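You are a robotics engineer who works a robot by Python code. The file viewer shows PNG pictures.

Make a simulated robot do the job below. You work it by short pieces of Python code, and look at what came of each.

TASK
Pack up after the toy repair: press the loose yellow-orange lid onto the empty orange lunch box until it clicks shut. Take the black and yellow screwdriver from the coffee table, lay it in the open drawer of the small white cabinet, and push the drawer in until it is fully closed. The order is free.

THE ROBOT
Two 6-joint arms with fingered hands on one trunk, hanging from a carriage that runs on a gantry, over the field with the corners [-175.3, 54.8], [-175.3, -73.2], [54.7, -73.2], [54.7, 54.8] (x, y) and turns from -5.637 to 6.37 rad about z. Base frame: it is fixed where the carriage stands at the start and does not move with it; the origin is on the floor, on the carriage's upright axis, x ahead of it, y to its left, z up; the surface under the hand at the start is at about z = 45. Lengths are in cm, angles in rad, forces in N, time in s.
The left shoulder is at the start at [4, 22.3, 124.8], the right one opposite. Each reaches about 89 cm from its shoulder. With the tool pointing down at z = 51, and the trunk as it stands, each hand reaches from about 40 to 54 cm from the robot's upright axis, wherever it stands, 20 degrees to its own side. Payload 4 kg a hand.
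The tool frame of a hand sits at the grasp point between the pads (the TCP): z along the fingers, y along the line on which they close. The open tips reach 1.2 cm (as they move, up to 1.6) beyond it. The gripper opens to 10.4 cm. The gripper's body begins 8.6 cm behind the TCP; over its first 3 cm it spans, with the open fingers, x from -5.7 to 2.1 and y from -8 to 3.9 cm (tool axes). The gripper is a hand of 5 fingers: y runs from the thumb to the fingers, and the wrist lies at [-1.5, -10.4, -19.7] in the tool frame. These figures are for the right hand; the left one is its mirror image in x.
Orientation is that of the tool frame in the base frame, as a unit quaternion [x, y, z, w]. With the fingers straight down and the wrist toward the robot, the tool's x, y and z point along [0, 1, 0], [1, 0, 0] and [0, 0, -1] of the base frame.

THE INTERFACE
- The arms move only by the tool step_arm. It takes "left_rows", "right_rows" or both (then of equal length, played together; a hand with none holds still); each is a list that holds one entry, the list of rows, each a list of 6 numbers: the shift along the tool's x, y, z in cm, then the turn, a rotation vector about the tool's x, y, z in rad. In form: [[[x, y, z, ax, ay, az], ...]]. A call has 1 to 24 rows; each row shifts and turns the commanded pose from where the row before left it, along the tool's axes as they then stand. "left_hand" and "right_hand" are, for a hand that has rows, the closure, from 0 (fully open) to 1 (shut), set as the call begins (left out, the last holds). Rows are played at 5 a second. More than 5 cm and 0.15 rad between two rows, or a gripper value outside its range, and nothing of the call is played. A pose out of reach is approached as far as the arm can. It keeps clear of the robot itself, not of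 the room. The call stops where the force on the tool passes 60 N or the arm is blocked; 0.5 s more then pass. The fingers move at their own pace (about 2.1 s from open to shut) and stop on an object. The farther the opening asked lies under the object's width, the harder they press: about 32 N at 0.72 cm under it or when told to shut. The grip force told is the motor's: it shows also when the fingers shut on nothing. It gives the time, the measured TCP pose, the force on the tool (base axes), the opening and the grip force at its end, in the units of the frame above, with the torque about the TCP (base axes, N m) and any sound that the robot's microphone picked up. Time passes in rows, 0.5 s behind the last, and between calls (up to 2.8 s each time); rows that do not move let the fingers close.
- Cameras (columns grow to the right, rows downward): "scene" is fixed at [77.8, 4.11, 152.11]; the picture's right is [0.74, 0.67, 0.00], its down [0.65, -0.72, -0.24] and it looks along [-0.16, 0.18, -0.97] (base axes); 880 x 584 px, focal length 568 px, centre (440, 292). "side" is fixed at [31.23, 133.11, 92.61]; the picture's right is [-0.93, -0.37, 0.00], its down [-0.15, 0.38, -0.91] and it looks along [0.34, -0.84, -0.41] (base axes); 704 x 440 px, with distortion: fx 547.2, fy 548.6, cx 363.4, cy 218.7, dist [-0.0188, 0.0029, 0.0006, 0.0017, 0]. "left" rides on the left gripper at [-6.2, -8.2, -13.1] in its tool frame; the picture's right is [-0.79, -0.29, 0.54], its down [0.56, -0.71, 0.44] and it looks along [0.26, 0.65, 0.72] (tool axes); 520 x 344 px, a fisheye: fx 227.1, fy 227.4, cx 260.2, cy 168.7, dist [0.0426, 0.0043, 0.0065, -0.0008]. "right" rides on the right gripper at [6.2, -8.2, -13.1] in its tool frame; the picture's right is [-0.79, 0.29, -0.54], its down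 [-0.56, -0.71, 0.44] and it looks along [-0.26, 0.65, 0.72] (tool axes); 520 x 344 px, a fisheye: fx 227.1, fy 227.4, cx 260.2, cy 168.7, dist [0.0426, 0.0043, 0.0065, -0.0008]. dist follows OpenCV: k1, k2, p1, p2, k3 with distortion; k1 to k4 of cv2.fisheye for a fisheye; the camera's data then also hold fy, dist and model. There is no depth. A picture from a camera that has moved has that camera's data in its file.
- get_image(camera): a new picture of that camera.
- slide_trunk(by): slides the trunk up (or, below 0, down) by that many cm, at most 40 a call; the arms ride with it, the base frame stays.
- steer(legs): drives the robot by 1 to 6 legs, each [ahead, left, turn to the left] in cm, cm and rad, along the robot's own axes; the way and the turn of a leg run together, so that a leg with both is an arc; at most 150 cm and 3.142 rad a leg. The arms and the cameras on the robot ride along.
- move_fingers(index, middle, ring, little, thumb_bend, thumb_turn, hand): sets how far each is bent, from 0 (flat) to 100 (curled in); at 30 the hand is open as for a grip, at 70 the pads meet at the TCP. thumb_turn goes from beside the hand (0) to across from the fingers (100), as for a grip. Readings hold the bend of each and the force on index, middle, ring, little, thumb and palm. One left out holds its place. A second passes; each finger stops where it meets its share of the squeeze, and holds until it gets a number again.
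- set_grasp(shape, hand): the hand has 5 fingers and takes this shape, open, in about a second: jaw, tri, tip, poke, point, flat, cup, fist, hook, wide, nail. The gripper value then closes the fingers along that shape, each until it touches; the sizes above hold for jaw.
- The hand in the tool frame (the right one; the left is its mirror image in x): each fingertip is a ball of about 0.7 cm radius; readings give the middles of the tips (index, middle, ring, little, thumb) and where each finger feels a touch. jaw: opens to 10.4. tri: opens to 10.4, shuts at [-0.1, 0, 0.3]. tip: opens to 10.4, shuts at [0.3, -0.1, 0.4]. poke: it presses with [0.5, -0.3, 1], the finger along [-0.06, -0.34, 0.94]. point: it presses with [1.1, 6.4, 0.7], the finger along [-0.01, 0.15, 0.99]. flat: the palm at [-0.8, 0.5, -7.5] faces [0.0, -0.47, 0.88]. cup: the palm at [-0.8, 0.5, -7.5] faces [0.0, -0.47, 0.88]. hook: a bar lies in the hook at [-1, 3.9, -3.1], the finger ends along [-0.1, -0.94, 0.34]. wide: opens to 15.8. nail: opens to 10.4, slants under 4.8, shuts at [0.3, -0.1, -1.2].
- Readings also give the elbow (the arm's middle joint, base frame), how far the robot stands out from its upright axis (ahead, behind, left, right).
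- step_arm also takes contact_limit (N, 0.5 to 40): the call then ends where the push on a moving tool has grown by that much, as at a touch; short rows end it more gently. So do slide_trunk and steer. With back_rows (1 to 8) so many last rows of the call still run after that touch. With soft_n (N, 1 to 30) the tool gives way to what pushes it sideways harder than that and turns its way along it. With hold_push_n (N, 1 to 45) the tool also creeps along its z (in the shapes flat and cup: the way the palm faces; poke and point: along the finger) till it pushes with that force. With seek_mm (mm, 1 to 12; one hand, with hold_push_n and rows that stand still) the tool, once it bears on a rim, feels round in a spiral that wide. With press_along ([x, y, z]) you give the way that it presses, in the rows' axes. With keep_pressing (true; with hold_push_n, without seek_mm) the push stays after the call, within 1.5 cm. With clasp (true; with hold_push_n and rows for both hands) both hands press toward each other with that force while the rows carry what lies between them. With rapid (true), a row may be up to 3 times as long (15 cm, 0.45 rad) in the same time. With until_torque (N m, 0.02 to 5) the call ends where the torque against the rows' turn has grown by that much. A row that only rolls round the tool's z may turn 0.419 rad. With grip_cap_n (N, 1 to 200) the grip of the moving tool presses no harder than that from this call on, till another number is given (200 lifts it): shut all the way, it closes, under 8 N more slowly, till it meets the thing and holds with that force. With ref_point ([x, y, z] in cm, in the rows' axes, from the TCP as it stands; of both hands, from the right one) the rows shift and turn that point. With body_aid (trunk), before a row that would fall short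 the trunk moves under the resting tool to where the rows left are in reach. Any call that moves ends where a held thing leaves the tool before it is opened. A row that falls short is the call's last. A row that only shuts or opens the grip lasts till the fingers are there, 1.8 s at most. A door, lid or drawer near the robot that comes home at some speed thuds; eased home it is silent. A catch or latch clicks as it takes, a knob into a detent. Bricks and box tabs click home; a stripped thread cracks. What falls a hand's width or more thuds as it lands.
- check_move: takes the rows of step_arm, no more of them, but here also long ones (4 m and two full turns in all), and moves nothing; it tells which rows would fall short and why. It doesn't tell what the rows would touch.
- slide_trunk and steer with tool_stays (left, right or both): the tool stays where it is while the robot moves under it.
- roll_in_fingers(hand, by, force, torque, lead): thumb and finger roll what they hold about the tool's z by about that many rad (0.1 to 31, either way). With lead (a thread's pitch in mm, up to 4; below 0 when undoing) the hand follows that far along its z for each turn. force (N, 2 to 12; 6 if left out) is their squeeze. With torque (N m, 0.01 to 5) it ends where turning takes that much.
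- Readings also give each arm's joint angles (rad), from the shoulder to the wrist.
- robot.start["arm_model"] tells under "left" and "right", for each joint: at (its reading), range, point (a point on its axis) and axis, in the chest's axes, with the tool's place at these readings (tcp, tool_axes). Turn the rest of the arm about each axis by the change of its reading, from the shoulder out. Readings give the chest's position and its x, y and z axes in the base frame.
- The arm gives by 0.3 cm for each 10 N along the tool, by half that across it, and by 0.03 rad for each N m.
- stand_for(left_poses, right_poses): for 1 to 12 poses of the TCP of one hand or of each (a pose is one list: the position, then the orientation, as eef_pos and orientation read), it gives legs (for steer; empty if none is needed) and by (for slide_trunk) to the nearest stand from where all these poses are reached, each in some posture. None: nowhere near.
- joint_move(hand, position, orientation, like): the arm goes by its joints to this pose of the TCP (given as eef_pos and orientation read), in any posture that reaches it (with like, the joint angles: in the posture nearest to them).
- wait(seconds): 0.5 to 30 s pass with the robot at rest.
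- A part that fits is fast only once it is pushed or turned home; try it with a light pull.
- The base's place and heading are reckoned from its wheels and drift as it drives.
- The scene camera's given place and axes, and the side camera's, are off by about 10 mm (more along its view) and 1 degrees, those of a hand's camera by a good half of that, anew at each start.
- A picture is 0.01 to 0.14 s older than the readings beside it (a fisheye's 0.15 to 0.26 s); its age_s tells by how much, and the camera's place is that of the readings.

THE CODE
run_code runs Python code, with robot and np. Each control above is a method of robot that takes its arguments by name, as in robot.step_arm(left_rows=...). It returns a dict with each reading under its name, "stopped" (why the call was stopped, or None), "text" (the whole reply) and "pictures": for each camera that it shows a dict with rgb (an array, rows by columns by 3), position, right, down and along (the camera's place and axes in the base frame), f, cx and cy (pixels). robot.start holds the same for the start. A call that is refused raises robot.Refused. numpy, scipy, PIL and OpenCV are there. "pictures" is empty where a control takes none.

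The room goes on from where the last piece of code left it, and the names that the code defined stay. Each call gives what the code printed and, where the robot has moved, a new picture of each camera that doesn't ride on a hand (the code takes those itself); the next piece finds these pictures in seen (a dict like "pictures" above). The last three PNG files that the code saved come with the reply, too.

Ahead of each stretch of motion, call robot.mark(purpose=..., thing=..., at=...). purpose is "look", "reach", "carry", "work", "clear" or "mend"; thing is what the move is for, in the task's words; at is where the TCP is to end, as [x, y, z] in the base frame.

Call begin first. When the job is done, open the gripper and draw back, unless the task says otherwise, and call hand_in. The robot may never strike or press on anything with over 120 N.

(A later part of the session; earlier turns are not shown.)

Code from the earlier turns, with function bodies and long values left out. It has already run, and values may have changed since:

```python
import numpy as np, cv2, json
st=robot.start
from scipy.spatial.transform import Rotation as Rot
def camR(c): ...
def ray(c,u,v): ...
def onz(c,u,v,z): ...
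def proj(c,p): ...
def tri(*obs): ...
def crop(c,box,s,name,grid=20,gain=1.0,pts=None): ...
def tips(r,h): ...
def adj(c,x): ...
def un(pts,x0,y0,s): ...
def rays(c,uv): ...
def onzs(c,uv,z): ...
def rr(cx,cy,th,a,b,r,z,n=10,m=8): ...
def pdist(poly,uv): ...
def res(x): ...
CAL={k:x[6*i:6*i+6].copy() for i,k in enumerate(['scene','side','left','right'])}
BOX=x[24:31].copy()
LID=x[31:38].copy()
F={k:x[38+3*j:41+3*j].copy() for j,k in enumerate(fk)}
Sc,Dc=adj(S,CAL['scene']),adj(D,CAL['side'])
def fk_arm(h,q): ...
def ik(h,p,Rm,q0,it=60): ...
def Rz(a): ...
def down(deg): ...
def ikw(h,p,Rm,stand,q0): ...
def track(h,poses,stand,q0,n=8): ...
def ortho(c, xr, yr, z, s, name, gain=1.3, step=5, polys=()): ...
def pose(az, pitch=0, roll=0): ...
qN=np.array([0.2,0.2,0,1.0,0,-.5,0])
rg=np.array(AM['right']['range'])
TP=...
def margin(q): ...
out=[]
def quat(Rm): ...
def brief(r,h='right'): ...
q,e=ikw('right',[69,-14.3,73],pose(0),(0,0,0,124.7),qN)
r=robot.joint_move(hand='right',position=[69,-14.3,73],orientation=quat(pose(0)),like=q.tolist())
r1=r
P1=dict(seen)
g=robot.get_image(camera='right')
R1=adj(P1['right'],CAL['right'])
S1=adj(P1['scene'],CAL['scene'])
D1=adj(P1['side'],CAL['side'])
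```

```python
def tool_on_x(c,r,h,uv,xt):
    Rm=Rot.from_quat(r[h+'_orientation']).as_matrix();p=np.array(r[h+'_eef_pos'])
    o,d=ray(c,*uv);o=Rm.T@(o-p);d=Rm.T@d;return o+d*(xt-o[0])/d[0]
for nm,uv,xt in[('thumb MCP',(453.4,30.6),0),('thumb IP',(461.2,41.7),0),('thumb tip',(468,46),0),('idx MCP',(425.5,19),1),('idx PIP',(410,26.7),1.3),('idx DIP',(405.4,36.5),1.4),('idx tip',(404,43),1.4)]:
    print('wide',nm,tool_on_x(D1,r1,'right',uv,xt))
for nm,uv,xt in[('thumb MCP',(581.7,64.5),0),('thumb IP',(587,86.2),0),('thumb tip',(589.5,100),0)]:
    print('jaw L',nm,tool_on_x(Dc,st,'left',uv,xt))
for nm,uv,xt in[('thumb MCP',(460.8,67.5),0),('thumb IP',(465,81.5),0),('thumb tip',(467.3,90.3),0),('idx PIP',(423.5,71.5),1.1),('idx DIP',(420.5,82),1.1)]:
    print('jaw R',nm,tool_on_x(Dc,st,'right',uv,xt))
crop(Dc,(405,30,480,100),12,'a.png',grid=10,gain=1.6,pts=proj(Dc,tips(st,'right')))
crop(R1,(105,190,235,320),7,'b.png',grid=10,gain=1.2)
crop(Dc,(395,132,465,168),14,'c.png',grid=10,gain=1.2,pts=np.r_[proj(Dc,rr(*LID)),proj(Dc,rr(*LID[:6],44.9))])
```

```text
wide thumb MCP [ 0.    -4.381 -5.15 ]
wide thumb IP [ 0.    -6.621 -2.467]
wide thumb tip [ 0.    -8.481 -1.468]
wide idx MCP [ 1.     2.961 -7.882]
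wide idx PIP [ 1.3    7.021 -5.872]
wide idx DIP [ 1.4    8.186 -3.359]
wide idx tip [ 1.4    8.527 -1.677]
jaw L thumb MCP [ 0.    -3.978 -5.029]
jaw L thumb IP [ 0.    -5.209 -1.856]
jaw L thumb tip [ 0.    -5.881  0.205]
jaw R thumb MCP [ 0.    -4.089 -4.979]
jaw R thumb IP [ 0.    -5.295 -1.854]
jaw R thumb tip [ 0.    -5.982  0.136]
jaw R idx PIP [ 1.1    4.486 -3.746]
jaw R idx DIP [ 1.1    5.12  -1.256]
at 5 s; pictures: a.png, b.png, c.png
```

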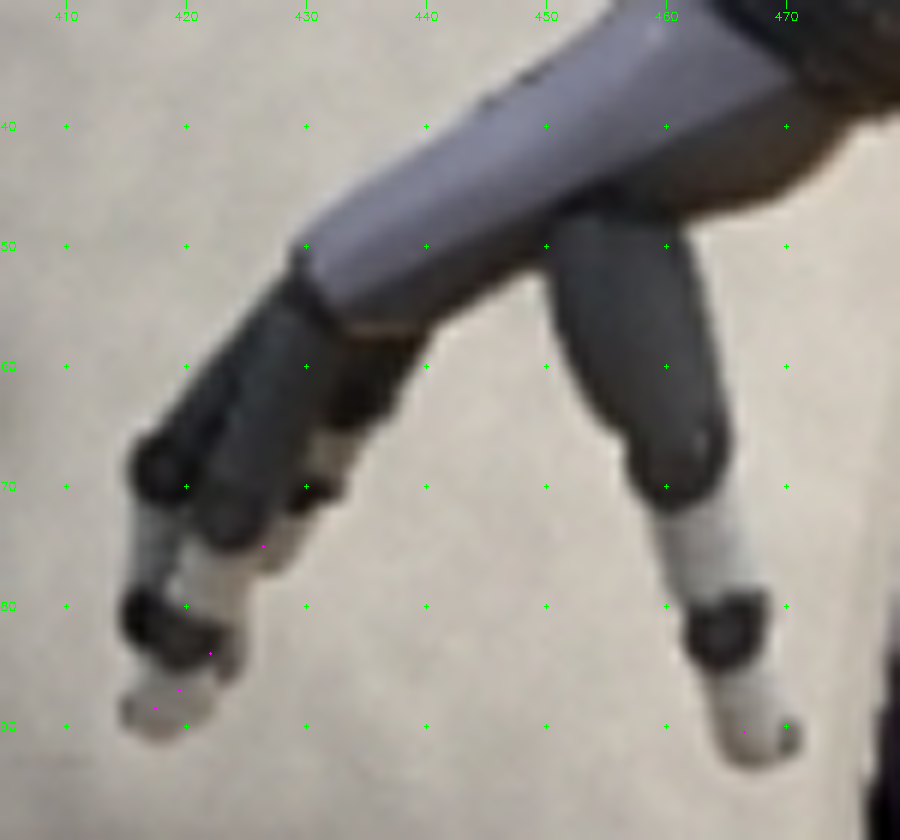

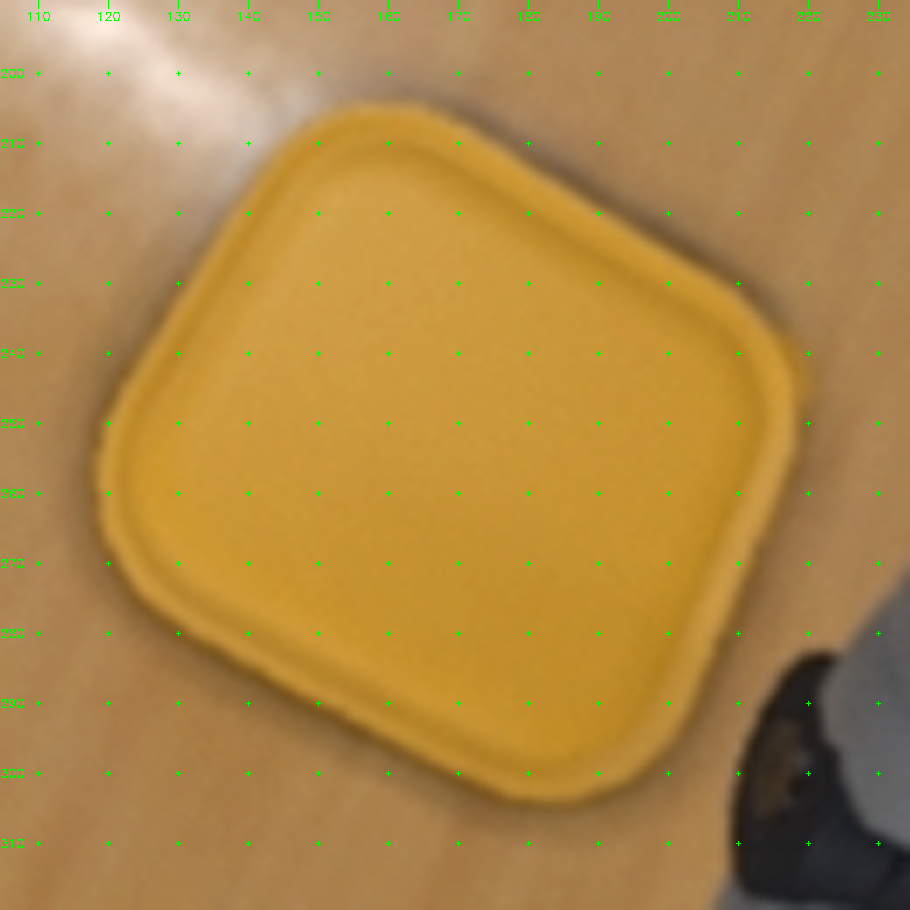

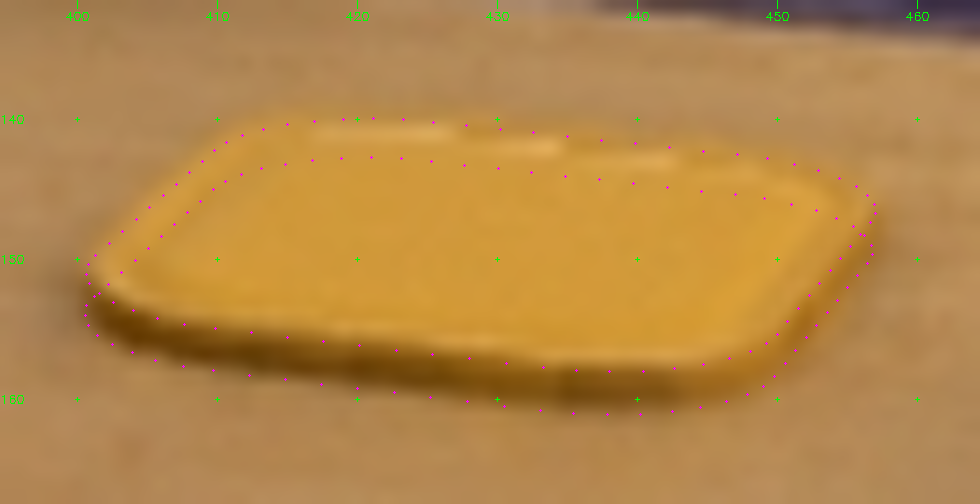

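```python
def cur(r,h): return np.array(r[h+'_eef_pos'],float),Rot.from_quat(r[h+'_orientation']).as_matrix()
def path(wps,n,ease=True,smooth=0):
    # wps: list of (p,R); returns n poses along it, eased, corners rounded by smoothing
    Ls=[max(np.linalg.norm(np.array(b[0])-a[0]),30*Rot.from_matrix(b[1]@a[1].T).magnitude(),1e-6) for a,b in zip(wps[:-1],wps[1:])]
    cum=np.r_[0,np.cumsum(Ls)];Rb=wps[0][1]
    V=np.array([np.r_[p,Rot.from_matrix(Q@Rb.T).as_rotvec()] for p,Q in wps])
    s=np.linspace(0,cum[-1],401);W=np.array([np.interp(s,cum,V[:,k]) for k in range(6)]).T
    if smooth:
        k=max(1,int(smooth/cum[-1]*400));Wp=np.r_[2*W[0]-W[k:0:-1],W,2*W[-1]-W[-2:-k-2:-1]]
        W=np.array([np.convolve(Wp[:,j],np.ones(2*k+1)/(2*k+1),'valid') for j in range(6)]).T
    t=np.arange(1,n+1)/n
    if ease: t=.35*t+.65*(3*t**2-2*t**3)
    W=np.array([np.interp(t*cum[-1],s,W[:,k]) for k in range(6)]).T
    return [(w[:3],Rot.from_rotvec(w[3:]).as_matrix()@Rb) for w in W]
def torows(start,poses):
    p,Q=start;rows=[]
    for p2,Q2 in poses:
        rows.append([float(v) for v in np.r_[Q.T@(p2-p),Rot.from_matrix(Q.T@Q2).as_rotvec()]]);p,Q=p2,Q2
    A=np.array(rows);assert np.linalg.norm(A[:,:3],axis=1).max()<=5 and np.linalg.norm(A[:,3:],axis=1).max()<=.15,(np.linalg.norm(A[:,:3],axis=1).max(),np.linalg.norm(A[:,3:],axis=1).max())
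    return [rows]
def go(r,h,wps,n,**k):
    s=cur(r,h);return torows(s,path([s]+[(np.array(p,float),Q) for p,Q in wps],n,**k))
RR=pose(-6,0,15);RL=pose(6,0,-15)
print('right wrist offset',RR@[-1.5,-10.4,-19.7],'cam',RR@[6.2,-8.2,-13.1])
for h,p,Q in[('right',[69.5,-23.3,46],RR),('left',[69.5,-5.3,46],RL)]:
    for Z,z in[(124.7,73),(108,56.3),(108,46),(108,58),(108,51.5)]:
        print(h,Z,z,ikw(h,[p[0],p[1],z],Q,(30,-14.3,0,Z),qN))
rowsR=go(r1,'right',[([68.5,-24.8,73],RR)],12);rowsL=go(r1,'left',[([39,10.5,73],RL)],12)
print(robot.check_move(left_rows=rowsL,right_rows=rowsR)['text'])
```

```text
right wrist offset [-11.027  -5.425  18.641] cam [-7.883  3.441 14.258]
right 124.7 73 (array([-0.277, -0.401,  0.   ,  1.931, -0.211, -0.98 , -0.081]), np.float64(6.587693898217898))
right 108 56.3 (array([-0.277, -0.401,  0.   ,  1.931, -0.211, -0.98 , -0.081]), np.float64(6.587693898217898))
right 108 46 (array([-0.237, -0.38 ,  0.   ,  1.564, -0.149, -0.663,  0.062]), np.float64(0.00024091483550006535))
right 108 58 (array([-0.273, -0.401,  0.   ,  1.984, -0.229, -1.033, -0.108]), np.float64(7.9314541417027264))
right 108 51.5 (array([-0.272, -0.401,  0.   ,  1.77 , -0.173, -0.832, -0.011]), np.float64(2.9138947015295016))
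left 124.7 73 (array([-0.277, -0.401,  0.   ,  1.93 , -0.211, -0.979, -0.081]), np.float64(6.5744127307903195))
left 108 56.3 (array([-0.277, -0.401,  0.   ,  1.93 , -0.211, -0.979, -0.081]), np.float64(6.5744127307903195))
left 108 46 (array([-0.236, -0.38 ,  0.   ,  1.563, -0.149, -0.663,  0.062]), np.float64(0.00023508664790131985))
left 108 58 (array([-0.272, -0.401,  0.   ,  1.983, -0.229, -1.033, -0.108]), np.float64(7.916974370018502))
left 108 51.5 (array([-0.272, -0.401,  0.   ,  1.77 , -0.173, -0.831, -0.011]), np.float64(2.9029623128230884))
left hand would fall short: row 9, 10, 11, 12 (row 9: the arm would meet the robot's body; short by 3.1 cm and 0.035 rad; the last pose is in reach with the trunk moved by 20.0 cm; with body_aid the robot looks for a place from which the rows are in reach)
left fingertips at the last pose, as now bent (base frame): [[44.9, 10.0, 73.1], [44.8, 12.0, 72.5], [44.6, 14.1, 72.3], [43.9, 16.8, 73.4], [33.2, 9.8, 72.9]]
right fingertips at the last pose, as now bent (base frame): [[77.1, -24.9, 75.0], [77.0, -27.2, 74.3], [76.7, -29.6, 74.0], [75.6, -32.5, 75.3], [60.1, -24.3, 74.4]]
at 5 s; pictures: scene, side
```

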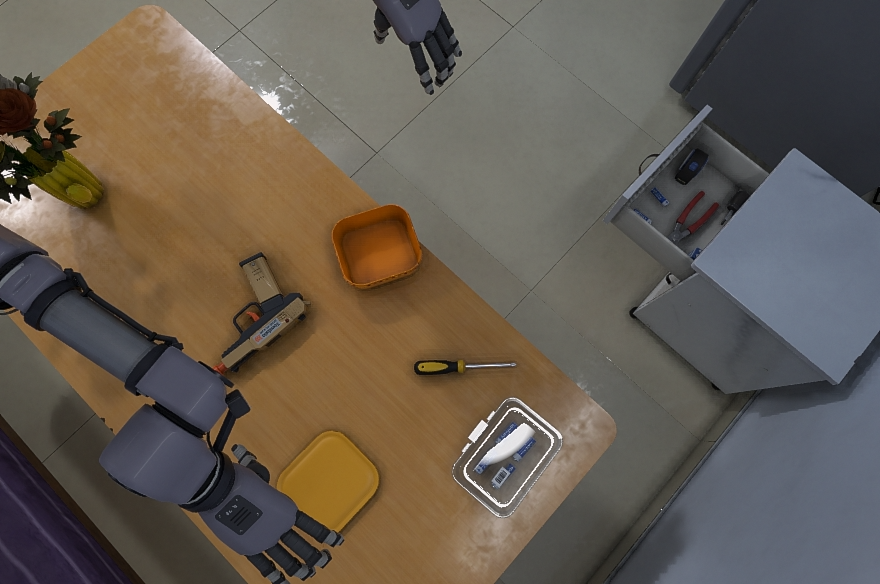

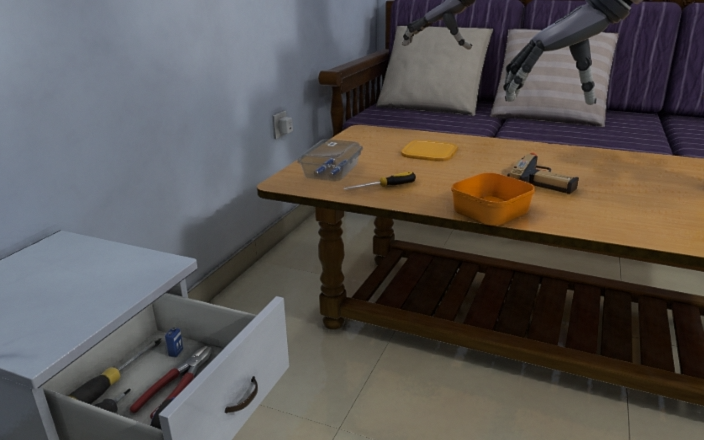

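```python
def one(r,h,p,Q):
    s=cur(r,h);return [[[float(v) for v in np.r_[s[1].T@(np.array(p)-s[0]),Rot.from_matrix(s[1].T@Q).as_rotvec()]]]]
for roll in(15,22):
  for d in(44,48,52,56):
    for z in(66,72,78):
        Q=pose(6,0,-roll);q,e=ikw('left',[d,8.3,z],Q,(0,0,0,124.7),qN)
        t=robot.check_move(left_rows=one(r1,'left',[d,8.3,z],Q))['text'].split('\n')[0]
        print(roll,d,z,np.round(q,2),round(e,1),t[:110])
```

```text
15 44 66 [-0.13 -0.4   0.    1.56 -0.2  -0.77  0.1 ] 0.0 left hand would fall short: row 1 (row 1: the arm would meet the robot's body; short by 10.3 cm and 0.087 rad;
15 44 72 [-0.15 -0.4   0.    1.77 -0.23 -0.95  0.02] 4.3 left hand would fall short: row 1 (row 1: the arm would meet the robot's body; short by 11.1 cm and 0.087 rad;
15 44 78 [-0.13 -0.4   0.    1.95 -0.29 -1.13 -0.05] 8.7 left hand would fall short: row 1 (row 1: the arm would meet the robot's body; short by 12.0 cm and 0.087 rad;
15 48 66 [-0.01 -0.36  0.    1.44 -0.2  -0.77  0.16] 0.0 left hand would fall short: row 1 (row 1: the arm would meet the robot's body; short by 9.9 cm and 0.07 rad; n
15 48 72 [-0.03 -0.4   0.    1.65 -0.23 -0.95  0.1 ] 1.8 left hand would fall short: row 1 (row 1: the arm would meet the robot's body; short by 10.8 cm and 0.087 rad;
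15 48 78 [-0.01 -0.4   0.    1.82 -0.28 -1.13  0.04] 5.8 left hand would fall short: row 1 (row 1: the arm would meet the robot's body; short by 11.8 cm and 0.087 rad;
15 52 66 [ 0.11 -0.33  0.    1.31 -0.2  -0.75  0.21] 0.0 left hand would fall short: row 1 (row 1: the arm would meet the robot's body; short by 9.4 cm and 0.07 rad; n
15 52 72 [ 0.09 -0.39  0.    1.52 -0.22 -0.94  0.16] 0.0 left hand would fall short: row 1 (row 1: the arm would meet the robot's body; short by 10.5 cm and 0.07 rad; 
15 52 78 [ 0.1  -0.4   0.    1.69 -0.26 -1.12  0.12] 2.7 left hand would fall short: row 1 (row 1: the arm would meet the robot's body; short by 11.5 cm and 0.087 rad;
15 56 66 [ 0.24 -0.3   0.    1.14 -0.2  -0.71  0.27] 0.0 left hand would fall short: row 1 (row 1: the arm would meet the robot's body; short by 8.9 cm and 0.07 rad; t
15 56 72 [ 0.21 -0.35  0.    1.37 -0.21 -0.91  0.22] 0.0 left hand would fall short: row 1 (row 1: the arm would meet the robot's body; short by 10.2 cm and 0.07 rad; 
15 56 78 [ 0.22 -0.4   0.    1.54 -0.24 -1.09  0.18] 0.0 left hand would fall short: row 1 (row 1: the arm would meet the robot's body; short by 11.3 cm and 0.087 rad;
22 44 66 [-0.14 -0.34  0.    1.59  0.01 -0.79  0.07] 0.0 left hand would fall short: row 1 (row 1: the arm would meet the robot's body; short by 7.8 cm and 0.087 rad; 
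22 44 72 [-0.15 -0.4   0.    1.8  -0.05 -0.97  0.04] 0.6 left hand would fall short: row 1 (row 1: the arm would meet the robot's body; short by 9.0 cm and 0.105 rad; 
22 44 78 [-0.14 -0.4   0.    1.97 -0.11 -1.15  0.  ] 4.6 left hand would fall short: row 1 (row 1: the arm would meet the robot's body; short by 9.9 cm and 0.122 rad; 
22 48 66 [-0.02 -0.31  0.    1.48  0.   -0.78  0.12] 0.0 left hand would fall short: row 1 (row 1: the arm would meet the robot's body; short by 7.1 cm and 0.087 rad; 
22 48 72 [-0.04 -0.37  0.    1.68 -0.05 -0.96  0.1 ] 0.0 left hand would fall short: row 1 (row 1: the arm would meet the robot's body; short by 8.4 cm and 0.087 rad; 
22 48 78 [-0.02 -0.4   0.    1.85 -0.11 -1.14  0.08] 1.9 left hand would fall short: row 1 (row 1: the arm would meet the robot's body; short by 9.5 cm and 0.105 rad; 
22 52 66 [ 0.1  -0.28  0.    1.34  0.   -0.75  0.16] 0.0 left hand would fall short: row 1 (row 1: the arm would meet the robot's body; short by 6.4 cm and 0.07 rad; t
22 52 72 [ 0.08 -0.33  0.    1.55 -0.04 -0.95  0.15] 0.0 left hand would fall short: row 1 (row 1: the arm would meet the robot's body; short by 7.9 cm and 0.087 rad; 
22 52 78 [ 0.09 -0.39  0.    1.72 -0.09 -1.13  0.14] 0.0 left hand would fall short: row 1 (row 1: the arm would meet the robot's body; short by 9.2 cm and 0.105 rad; 
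22 56 66 [ 0.23 -0.26  0.    1.18  0.01 -0.71  0.2 ] 0.0 left hand would fall short: row 1 (row 1: the arm would meet the robot's body; short by 5.6 cm and 0.07 rad; t
22 56 72 [ 0.2  -0.3   0.    1.4  -0.03 -0.91  0.2 ] 0.0 left hand would fall short: row 1 (row 1: the arm would meet the robot's body; short by 7.2 cm and 0.07 rad; t
22 56 78 [ 0.21 -0.34  0.    1.58 -0.07 -1.1   0.19] 0.0 left hand would fall short: row 1 (row 1: the arm would meet the robot's body; short by 8.7 cm and 0.087 rad;
at 5 s; pictures: scene, side
```

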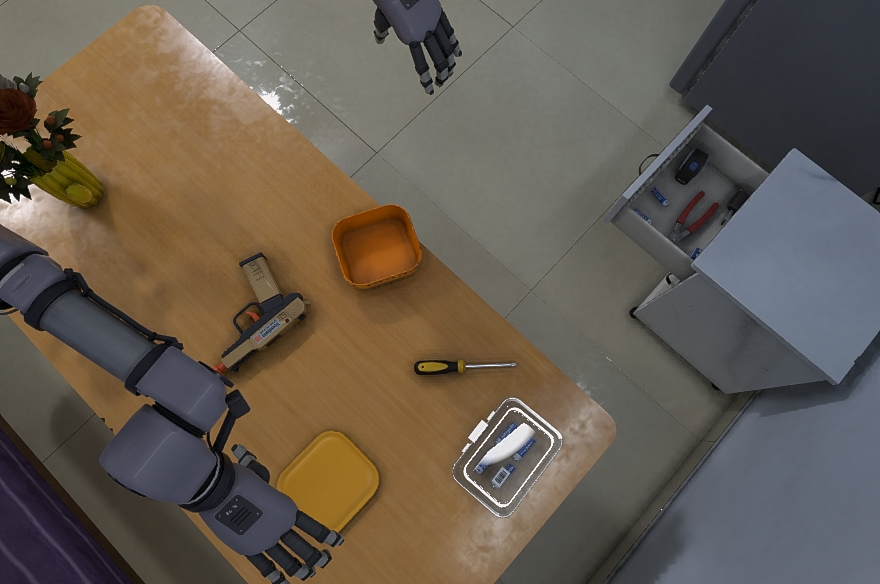

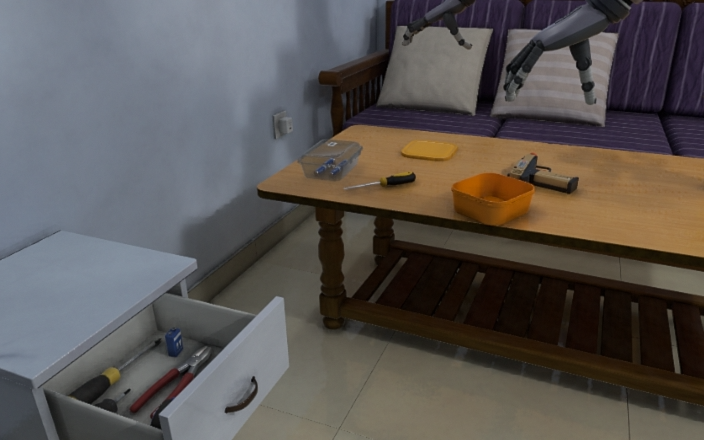

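```python
def palm(h,pitch,beta):
    s=1 if h=='left' else -1
    return Rot.from_rotvec([0,-np.radians(beta),0]).as_matrix()@pose(90*s,-pitch)
tipL=np.array([1.9,10.4,-2.1])
for pitch in(70,76):
  for d in(40,46,52):
    for z in(58,64,70,76):
        Q=palm('left',pitch,18);p=np.array([d,8.3,z])-Q@tipL
        q,e=ikw('left',p,Q,(0,0,0,124.7),[0,0,0,1.4,0,-.8,1.3])
        t=robot.check_move(left_rows=one(r1,'left',p,Q))['text'].split('\n')[0]
        print(pitch,d,z,np.round(p,1),np.round(q,2),round(e,1),t[:100])
```

```text
70 40 58 [39.   2.8 67.2] [-0.14 -0.28  0.    1.63  0.34 -1.25  1.33] 0.0 left hand would fall short: row 1 (row 1: the arm would meet the robot's body; short by 4.9 cm and 0
70 40 64 [39.   2.8 73.2] [-0.17 -0.34  0.    1.84  0.27 -1.43  1.37] 0.0 left hand would fall short: row 1 (row 1: the arm would meet the robot's body; short by 6.7 cm and 0
70 40 70 [39.   2.8 79.2] [-0.15 -0.4   0.    2.01  0.2  -1.61  1.39] 0.7 left hand would fall short: row 1 (row 1: the arm would meet the robot's body; short by 8.3 cm and 0
70 40 76 [39.   2.8 85.2] [-0.1  -0.4   0.    2.15  0.11 -1.8   1.4 ] 4.7 left hand would fall short: row 1 (row 1: the arm would meet the robot's body; short by 9.7 cm and 0
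70 46 58 [45.   2.8 67.2] [ 0.03 -0.24  0.    1.46  0.37 -1.23  1.37] 0.0 left hand would fall short: row 1 (row 1: the arm would meet the robot's body; short by 3.0 cm and 0
70 46 64 [45.   2.8 73.2] [ 0.01 -0.29  0.    1.67  0.3  -1.41  1.43] 0.0 left hand would fall short: row 1 (row 1: the arm would meet the robot's body; short by 5.2 cm and 0
70 46 70 [45.   2.8 79.2] [ 0.02 -0.34  0.    1.84  0.24 -1.59  1.47] 0.0 left hand would fall short: row 1 (row 1: the arm would meet the robot's body; short by 6.9 cm and 0
70 46 76 [45.   2.8 85.2] [ 0.06 -0.4   0.    1.98  0.18 -1.76  1.5 ] 0.2 left hand would fall short: row 1 (row 1: the arm would meet the robot's body; short by 8.4 cm and 0
70 52 58 [51.   2.8 67.2] [ 0.22 -0.21  0.    1.23  0.4  -1.18  1.39] 0.0 left hand would fall short: row 1 (row 1: the arm would meet the robot's body; short by 1.1 cm and 0
70 52 64 [51.   2.8 73.2] [ 0.18 -0.24  0.    1.46  0.34 -1.36  1.46] 0.0 left hand would fall short: row 1 (row 1: the arm would meet the robot's body; short by 3.6 cm and 0
70 52 70 [51.   2.8 79.2] [ 0.19 -0.28  0.    1.64  0.3  -1.53  1.52] 0.0 left hand would fall short: row 1 (row 1: the arm would meet the robot's body; short by 5.5 cm and 0
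70 52 76 [51.   2.8 85.2] [ 0.22 -0.33  0.    1.79  0.25 -1.7   1.57] 0.0 left hand would fall short: row 1 (row 1: the arm would meet the robot's body; short by 7.1 cm and 0
76 40 58 [38.8  3.7 67.7] [-0.13 -0.19  0.    1.63  0.53 -1.28  1.31] 0.0 every row is in reach
76 40 64 [38.8  3.7 73.7] [-0.16 -0.23  0.    1.84  0.47 -1.45  1.39] 0.0 left hand would fall short: row 1 (row 1: the arm would meet the robot's body; short by 1.6 cm and 0
76 40 70 [38.8  3.7 79.7] [-0.15 -0.29  0.    2.02  0.42 -1.62  1.45] 0.0 left hand would fall short: row 1 (row 1: the arm would meet the robot's body; short by 3.5 cm and 0
76 40 76 [38.8  3.7 85.7] [-0.11 -0.36  0.    2.17  0.36 -1.81  1.5 ] 0.0 left hand would fall short: row 1 (row 1: the arm would meet the robot's body; short by 4.9 cm and 0
76 46 58 [44.8  3.7 67.7] [ 0.04 -0.16  0.    1.45  0.55 -1.26  1.33] 0.0 every row is in reach
76 46 64 [44.8  3.7 73.7] [ 0.01 -0.2   0.    1.67  0.5  -1.42  1.43] 0.0 every row is in reach
76 46 70 [44.8  3.7 79.7] [ 0.02 -0.24  0.    1.85  0.45 -1.59  1.5 ] 0.0 left hand would fall short: row 1 (row 1: the arm would meet the robot's body; short by 1.8 cm and 0
76 46 76 [44.8  3.7 85.7] [ 0.05 -0.28  0.    2.    0.41 -1.76  1.58] 0.0 left hand would fall short: row 1 (row 1: the arm would meet the robot's body; short by 3.4 cm and 0
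76 52 58 [50.8  3.7 67.7] [ 0.23 -0.14  0.    1.21  0.59 -1.2   1.32] 0.0 every row is in reach
76 52 64 [50.8  3.7 73.7] [ 0.19 -0.17  0.    1.46  0.53 -1.38  1.44] 0.0 every row is in reach
76 52 70 [50.8  3.7 79.7] [ 0.19 -0.2   0.    1.65  0.49 -1.54  1.53] 0.0 every row is in reach
76 52 76 [50.8  3.7 85.7] [ 0.22 -0.23  0.    1.8   0.46 -1.7   1.61] 0.0 left hand would fall short: row 1 (row 1: the arm would meet the robot's body; short by 1.6 cm and 0
at 5 s; pictures: scene, side
```

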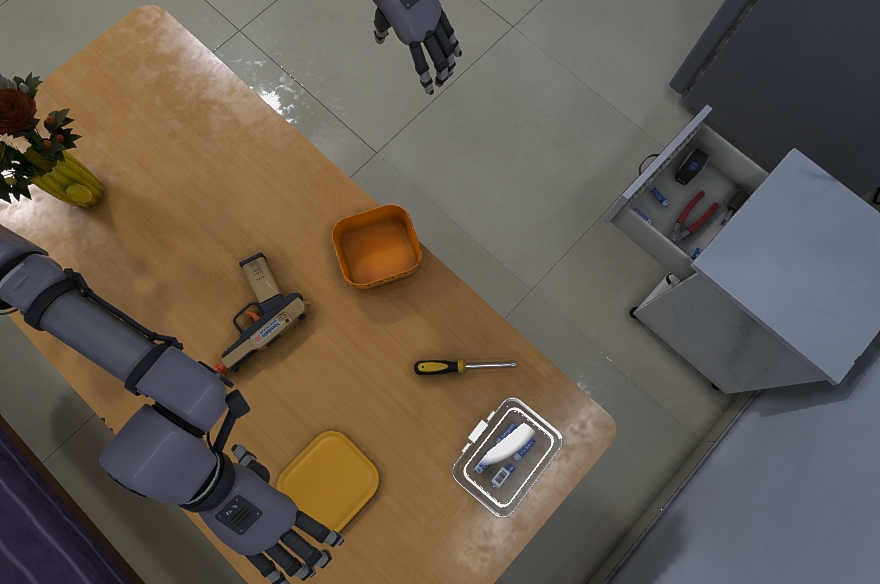

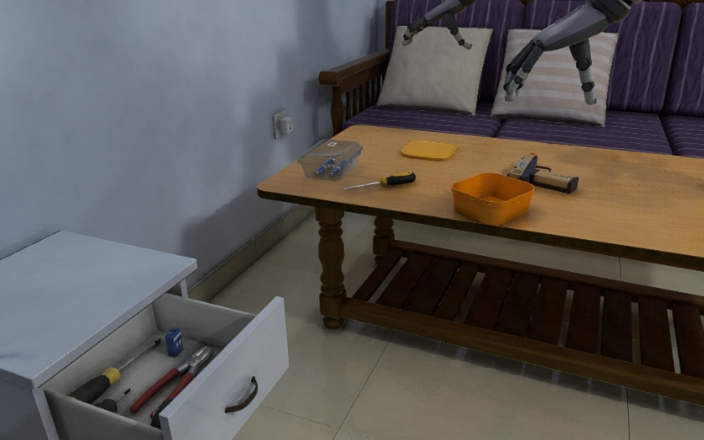

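```python
robot.mark(purpose='reach',thing='yellow-orange lid',at=[68.5,-19.5,55])
r=robot.set_grasp(shape='flat',hand='right')
r=robot.set_grasp(shape='flat',hand='left');r2=r
for h in('left','right'):
    print(h,r[h+'_fingertips'],r[h+'_bend'])
    for beta in(0,10,15,20,25):
        Q=palm(h,82,beta);T=np.array(r[h+'_fingertips'])@Q.T;print(beta,np.round(T-T[1],2).tolist())
```

```text
left [[-1.43, 9.3, -2.0], [1.03, 10.15, -1.46], [3.43, 9.17, -1.74], [5.78, 7.09, -3.17], [-4.71, 5.34, -4.5]] [2.0, 4.0, 6.0, 6.0, 32.0, 5.0]
0 [[2.46, 0.42, 0.92], [0.0, 0.0, 0.0], [-2.4, 0.14, 1.01], [-4.75, 1.27, 3.27], [5.74, 2.34, 5.19]]
10 [[2.26, 0.42, 1.33], [0.0, 0.0, 0.0], [-2.54, 0.14, 0.58], [-5.25, 1.27, 2.39], [4.75, 2.34, 6.1]]
15 [[2.14, 0.42, 1.52], [0.0, 0.0, 0.0], [-2.58, 0.14, 0.35], [-5.43, 1.27, 1.93], [4.2, 2.34, 6.5]]
20 [[2.0, 0.42, 1.7], [0.0, 0.0, 0.0], [-2.6, 0.14, 0.13], [-5.58, 1.27, 1.45], [3.62, 2.34, 6.84]]
25 [[1.84, 0.42, 1.87], [0.0, 0.0, 0.0], [-2.6, 0.14, -0.1], [-5.69, 1.27, 0.95], [3.01, 2.34, 7.13]]
right [[1.49, 9.56, -2.39], [-1.02, 10.69, -1.99], [-3.48, 9.73, -2.4], [-5.89, 7.44, -3.58], [4.07, 5.69, -4.68]] [0.0, 0.0, 0.0, 0.0, 32.0, 0.0]
0 [[2.51, -0.24, 1.17], [0.0, 0.0, 0.0], [-2.46, -0.27, 1.01], [-4.87, -1.12, 3.44], [5.09, -1.97, 5.33]]
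10 [[2.27, -0.24, 1.59], [0.0, 0.0, 0.0], [-2.6, -0.27, 0.57], [-5.39, -1.12, 2.54], [4.09, -1.97, 6.13]]
15 [[2.12, -0.24, 1.78], [0.0, 0.0, 0.0], [-2.64, -0.27, 0.34], [-5.59, -1.12, 2.06], [3.54, -1.97, 6.46]]
20 [[1.96, -0.24, 1.96], [0.0, 0.0, 0.0], [-2.66, -0.27, 0.11], [-5.75, -1.12, 1.57], [2.96, -1.97, 6.75]]
25 [[1.78, -0.24, 2.13], [0.0, 0.0, 0.0], [-2.66, -0.27, -0.13], [-5.87, -1.12, 1.06], [2.36, -1.97, 6.98]]
at 7 s; pictures: scene, side
```

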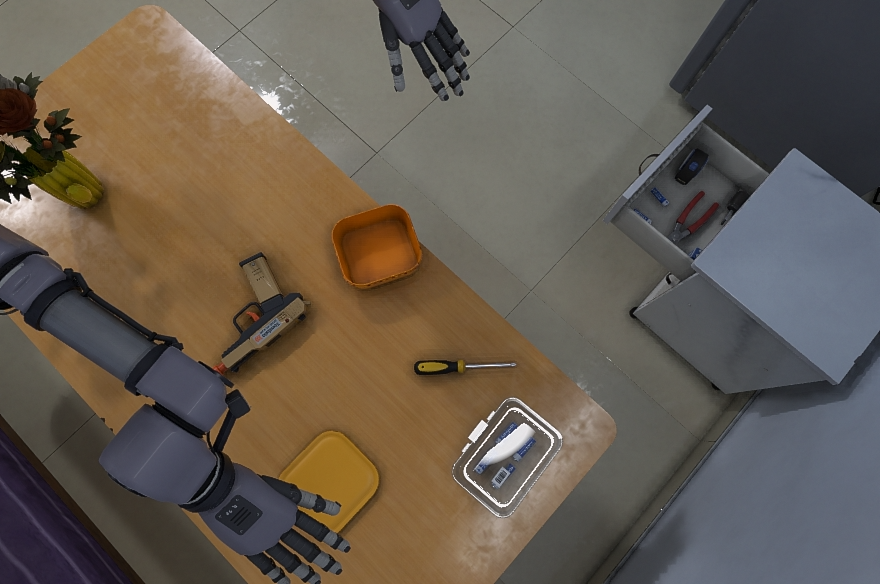

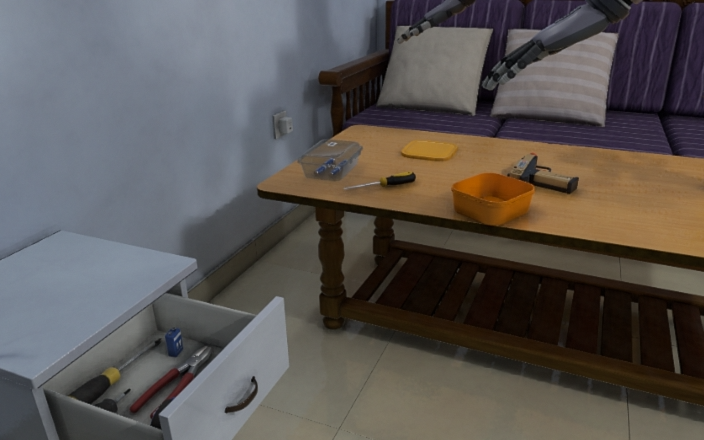

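```python
TIPS={'right':np.array(r2['right_fingertips'])};TIPS['left']=TIPS['right']*[-1,1,1]
CP={h:TIPS[h][1:3].mean(0) for h in TIPS}
def hold(h,pitch):
    Q=palm(h,pitch,22.3);v=Q@(TIPS[h][1]-TIPS[h][2]);v/=np.linalg.norm(v);ax=np.cross(v,[1,0,0.])
    return Rot.from_rotvec(ax/np.linalg.norm(ax)*np.arcsin(np.linalg.norm(ax))).as_matrix()@Q
qF={'left':[0,0,0,1.4,.5,-1.2,1.3],'right':[0,0,0,1.4,-.5,-1.2,-1.3]}
for pitch in(82,88):
  Q=hold('left',pitch);print(pitch,'wrist',Q@(np.array([1.5,-10.4,-19.7])-CP['left']),'tips',np.round((TIPS['left']-CP['left'])@Q.T,2).tolist())
  for d,lat,z in[(47,8.3,58),(47,8.3,69),(47,5.5,65),(42,12,70),(47,12,70),(50,5.5,65)]:
    p=np.array([d,lat,z])-Q@CP['left'];q,e=ikw('left',p,Q,(0,0,0,124.7),qF['left'])
    print(d,lat,z,np.round(q,2),round(e,1),robot.check_move(left_rows=one(r2,'left',p,Q))['text'].split('\n')[0][:100])
  Q=hold('right',pitch)
  for x_ in(62,65,68):
    p=np.array([x_,-26.3,70])-Q@CP['right'];print('R',x_,ikw('right',p,Q,(0,0,0,124.7),qF['right']),robot.check_move(right_rows=one(r2,'right',p,Q))['text'].split('\n')[0][:100])
```

```text
82 wrist [-9.399 13.578 21.425] tips [[3.18, 0.43, 2.04], [1.34, 0.0, 0.0], [-1.34, -0.0, 0.0], [-4.56, 0.52, 1.34], [3.81, 2.23, 6.86]]
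47 8.3 58 [ 0.02 -0.11  0.    1.44  0.72 -1.14  1.28] 0.0 every row is in reach
47 8.3 69 [-0.03 -0.17  0.    1.83  0.6  -1.42  1.5 ] 0.0 every row is in reach
47 5.5 65 [-0.02 -0.23  0.    1.68  0.56 -1.31  1.41] 0.0 left hand would fall short: row 1 (row 1: the arm would meet the robot's body; short by 1.3 cm and 0
42 12 70 [-0.18 -0.05  0.    2.02  0.71 -1.43  1.54] 0.0 every row is in reach
47 12 70 [-0.03 -0.05  0.    1.87  0.71 -1.43  1.55] 0.0 every row is in reach
50 5.5 65 [ 0.07 -0.21  0.    1.59  0.57 -1.29  1.42] 0.0 left hand would fall short: row 1 (row 1: the arm would meet the robot's body; short by 0.5 cm and 0
R 62 (array([ 0.268,  0.291,  0.   ,  1.398,  1.079, -1.33 , -3.002]), np.float64(38.29499950854398)) every row is in reach
R 65 (array([ 0.366,  0.264,  0.   ,  1.266,  1.06 , -1.329, -3.002]), np.float64(39.187160443548365)) every row is in reach
R 68 (array([ 0.47 ,  0.241,  0.   ,  1.115,  1.044, -1.317, -3.002]), np.float64(40.27567389812602)) every row is in reach
88 wrist [-9.399 15.59  20.009] tips [[3.18, 0.62, 1.99], [1.34, 0.0, 0.0], [-1.34, 0.0, 0.0], [-4.56, 0.65, 1.28], [3.81, 2.89, 6.61]]
47 8.3 58 [ 0.03 -0.05  0.    1.4   0.9  -1.13  1.25] 0.0 every row is in reach
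47 8.3 69 [-0.03 -0.08  0.    1.81  0.78 -1.37  1.51] 0.0 every row is in reach
47 5.5 65 [-0.02 -0.15  0.    1.67  0.73 -1.28  1.41] 0.0 every row is in reach
42 12 70 [-0.18  0.05  0.    1.99  0.89 -1.36  1.56] 0.0 every row is in reach
47 12 70 [-0.04  0.04  0.    1.85  0.89 -1.37  1.56] 0.0 every row is in reach
50 5.5 65 [ 0.07 -0.14  0.    1.57  0.74 -1.27  1.42] 0.0 every row is in reach
R 62 (array([ 0.275,  0.332,  0.   ,  1.341,  1.23 , -1.317, -3.002]), np.float64(39.15859488330882)) every row is in reach
R 65 (array([ 0.376,  0.303,  0.   ,  1.206,  1.207, -1.324, -3.002]), np.float64(40.09854583299764)) every row is in reach
R 68 (array([ 0.485,  0.277,  0.   ,  1.049,  1.189, -1.319, -3.002]), np.float64(41.28346291423072)) right hand would fall short: row 1 (row 1: the arm is stretched; short by 4.2 cm and 0.698 rad; the
at 7 s; pictures: scene, side
```

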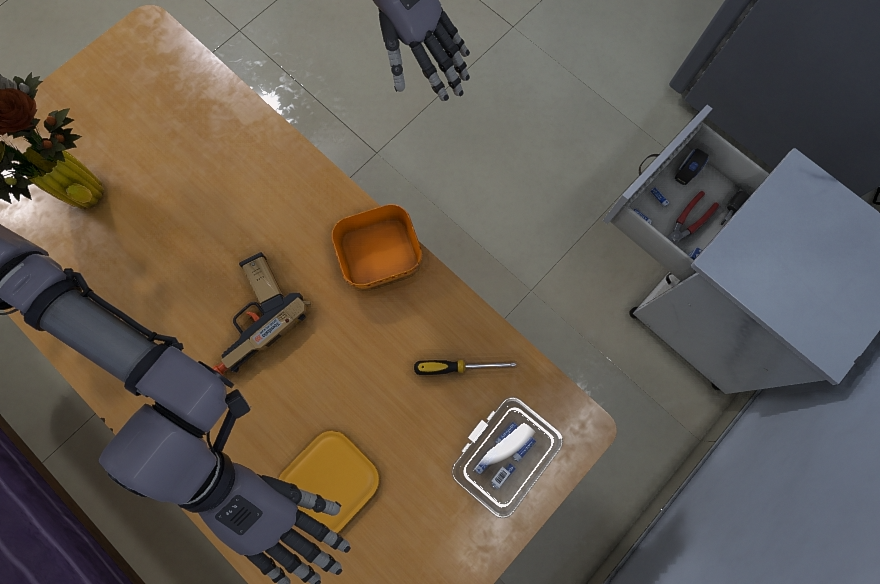

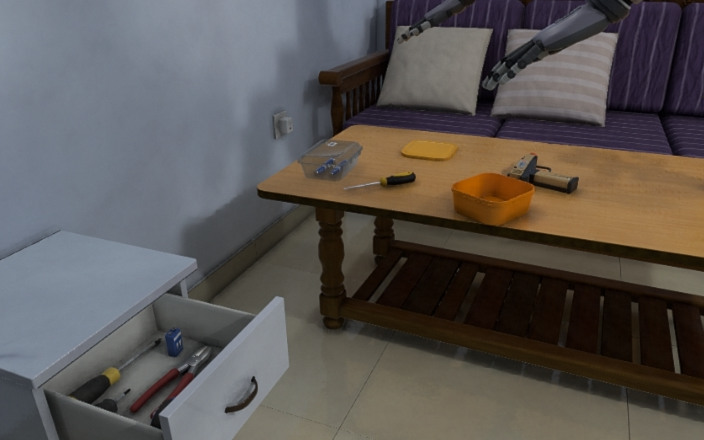

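```python
qF['right']=qF['left']
HQ={h:hold(h,86) for h in('left','right')}
rowsR=go(r2,'right',[(np.array([66,-26.3,70])-HQ['right']@CP['right'],HQ['right'])],21)
rowsL=go(r2,'left',[(np.array([43.5,12,70])-HQ['left']@CP['left'],HQ['left'])],21)
t=robot.check_move(left_rows=rowsL,right_rows=rowsR)['text'];print(t)
if 'short' not in t:
    r=robot.step_arm(left_rows=rowsL,right_rows=rowsR);brief(r);brief(r,'left')
    if r['stopped'] is None:
        r=robot.steer(legs=[[22.5,-14.3,0]],tool_stays='right');brief(r);brief(r,'left');r3=r
```

```text
every row is in reach
left fingertips at the last pose, as now bent (base frame): [[46.7, 12.1, 72.4], [44.7, 11.4, 70.7], [42.1, 11.2, 70.7], [39.0, 12.1, 71.7], [47.8, 14.6, 77.4]]
right fingertips at the last pose, as now bent (base frame): [[69.2, -27.0, 71.9], [67.4, -26.4, 69.9], [64.7, -26.4, 70.0], [61.5, -27.0, 71.2], [69.9, -29.1, 76.6]]
stopped None | t 11.7
  eef_pos [64.71, -23.24, 80.11]
  orientation [0.726, 0.082, 0.18, -0.659]
  wrist_force [0.0, -0.4, -0.2]
  torque [-0.04, 0.0, 0.0]
  grip_width 0.02
  grasp_force 0.1
  finger forces [0.0, 0.1, 0.0, 0.0, 0.0, 0.0]
  fingertips [[1.49, 9.56, -2.39], [-1.02, 10.69, -1.99], [-3.48, 9.73, -2.4], [-5.86, 7.66, -3.66], [4.07, 5.69, -4.68]]
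  bend [0.0, 0.0, 0.0, 0.0, 32.0, 0.0]
  joint angles [0.726, 0.26, 0.0, 0.709, 1.115, -1.309, 1.14]
  base [-0.23, -0.2, -0.005] chest [-0.07, -0.04, 124.77]
   left joints allow a turn about the tool's z of [2.967, -1.222]
   right joints allow a turn about the tool's z of [0.175, -0.873]
stopped None | t 11.7
  eef_pos [42.27, 8.86, 80.3]
  orientation [0.083, 0.725, -0.659, 0.183]
  wrist_force [-0.5, 0.3, 0.5]
  torque [0.01, 0.04, -0.03]
  grip_width 0.0
  grasp_force 0.0
  finger forces [0.0, 0.1, 0.0, 0.0, 0.0, 0.0]
  fingertips [[-1.53, 9.33, -2.12], [0.99, 10.48, -1.84], [3.51, 9.65, -2.5], [5.78, 7.16, -3.18], [-4.12, 5.54, -4.7]]
  bend [1.0, 0.0, 0.0, 4.0, 70.0, 0.0]
  joint angles [-0.136, 0.014, 0.0, 1.958, 0.829, -1.388, 1.559]
  base [-0.23, -0.2, -0.005] chest [-0.07, -0.04, 124.77]
   left joints allow a turn about the tool's z of [2.967, -1.222]
   right joints allow a turn about the tool's z of [0.175, -0.873]
stopped None | t 17.5
  eef_pos [64.79, -23.12, 80.02]
  orientation [0.724, 0.083, 0.183, -0.66]
  wrist_force [0.3, 0.5, -0.5]
  torque [-0.02, -0.03, 0.0]
  grip_width 0.02
  grasp_force 0.1
  finger forces [0.0, 0.1, 0.1, 0.0, 0.1, 0.0]
  fingertips [[1.49, 9.56, -2.39], [-1.02, 10.69, -1.99], [-3.48, 9.73, -2.4], [-5.86, 7.66, -3.66], [4.07, 5.69, -4.68]]
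  bend [0.0, 0.0, 0.0, 0.0, 32.0, 0.0]
  joint angles [-0.14, 0.019, 0.0, 1.953, 0.834, -1.381, 1.553]
  base [22.4, -14.2, -0.0] chest [22.58, -14.25, 124.82]
stopped None | t 17.5
  eef_pos [64.9, -5.37, 80.28]
  orientation [0.084, 0.725, -0.659, 0.182]
  wrist_force [0.5, 0.1, -0.2]
  torque [0.0, -0.03, -0.01]
  grip_width 0.0
  grasp_force 0.1
  finger forces [0.0, 0.0, 0.0, 0.1, 0.0, 0.0]
  fingertips [[-1.52, 9.34, -2.08], [0.99, 10.48, -1.84], [3.51, 9.65, -2.5], [5.98, 7.3, -3.23], [-4.12, 5.54, -4.7]]
  bend [1.0, 0.0, 0.0, 2.0, 70.0, 0.0]
  joint angles [-0.138, 0.014, 0.0, 1.958, 0.829, -1.388, 1.557]
  base [22.4, -14.2, -0.0] chest [22.58, -14.25, 124.82]
at 18 s; pictures: scene, side
```

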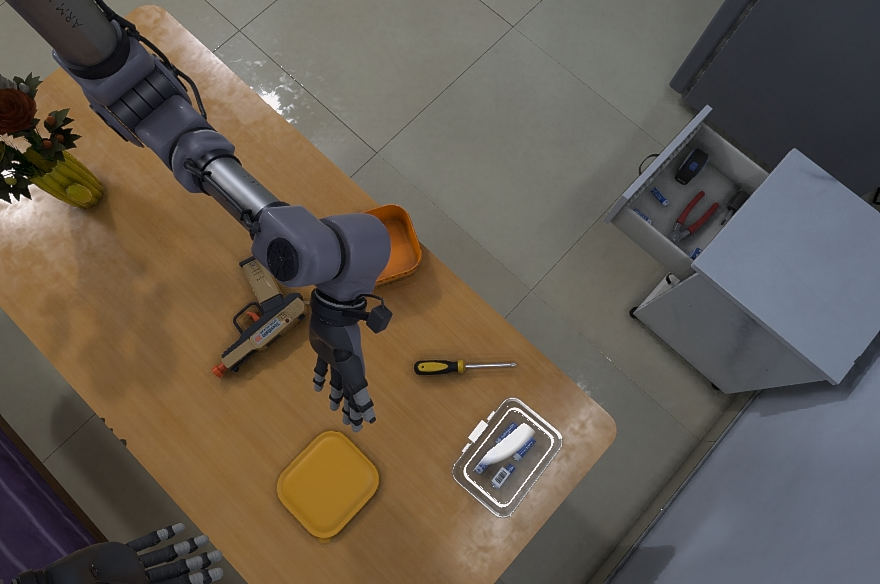

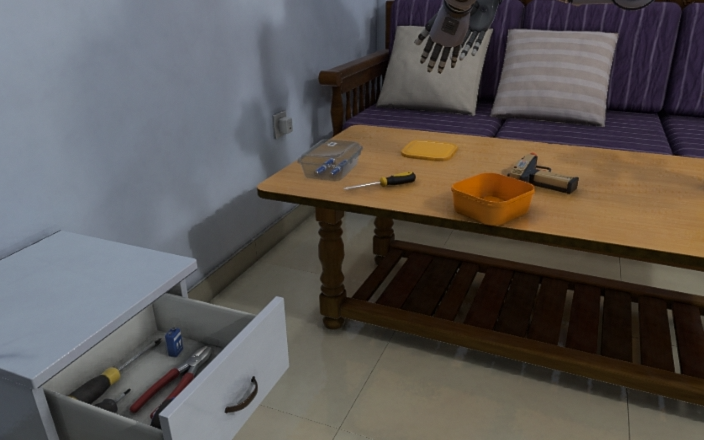

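```python
r=robot.slide_trunk(by=-13);brief(r);brief(r,'left');r4=r
def snap(cams=('left','right')): return {c:robot.get_image(camera=c)['pictures'][c] for c in cams}
P4=snap(('left','right','scene','side'))
def cal(P): return {k:adj(v,CAL[k]) for k,v in P.items()}
C4=cal(P4)
for h,nm in(('left','a.png'),('right','b.png')):
    c=C4[h];crop(c,(0,0,520,344),2,nm,gain=1.2,pts=np.r_[proj(c,rr(*LID)),proj(c,tips(r4,h)),proj(c,[F['hole'],F['tip']])])
crop(C4['scene'],(200,330,440,584),4,'c.png',gain=1.3,pts=proj(C4['scene'],np.r_[tips(r4,'left'),tips(r4,'right'),rr(*LID)]))
```

```text
stopped None | t 19.6
  eef_pos [64.89, -23.23, 67.13]
  orientation [0.725, 0.082, 0.182, -0.66]
  wrist_force [0.2, 0.0, -0.5]
  torque [-0.03, -0.01, -0.02]
  grip_width 0.02
  grasp_force 0.1
  finger forces [0.0, 0.0, 0.0, 0.1, 0.1, 0.0]
  fingertips [[1.49, 9.56, -2.39], [-1.02, 10.69, -1.99], [-3.48, 9.73, -2.4], [-5.86, 7.66, -3.66], [4.07, 5.69, -4.68]]
  bend [0.0, 0.0, 0.0, 0.0, 32.0, 0.0]
  joint angles [-0.14, 0.019, 0.0, 1.955, 0.834, -1.382, 1.555]
  base [22.4, -14.2, -0.0] chest [22.57, -14.13, 111.8]
stopped None | t 19.6
  eef_pos [64.85, -5.35, 67.28]
  orientation [0.084, 0.725, -0.659, 0.182]
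  wrist_force [-0.5, 0.9, -0.2]
  torque [-0.02, 0.0, 0.0]
  grip_width 0.0
  grasp_force 0.2
  finger forces [0.1, 0.1, 0.0, 0.0, 0.0, 0.0]
  fingertips [[-1.52, 9.34, -2.08], [0.99, 10.48, -1.84], [3.51, 9.65, -2.5], [5.98, 7.3, -3.23], [-4.12, 5.54, -4.7]]
  bend [1.0, 0.0, 0.0, 2.0, 70.0, 0.0]
  joint angles [-0.138, 0.014, 0.0, 1.96, 0.829, -1.389, 1.559]
  base [22.4, -14.2, -0.0] chest [22.57, -14.13, 111.8]
at 20 s; pictures: scene, side, a.png, b.png, c.png
```

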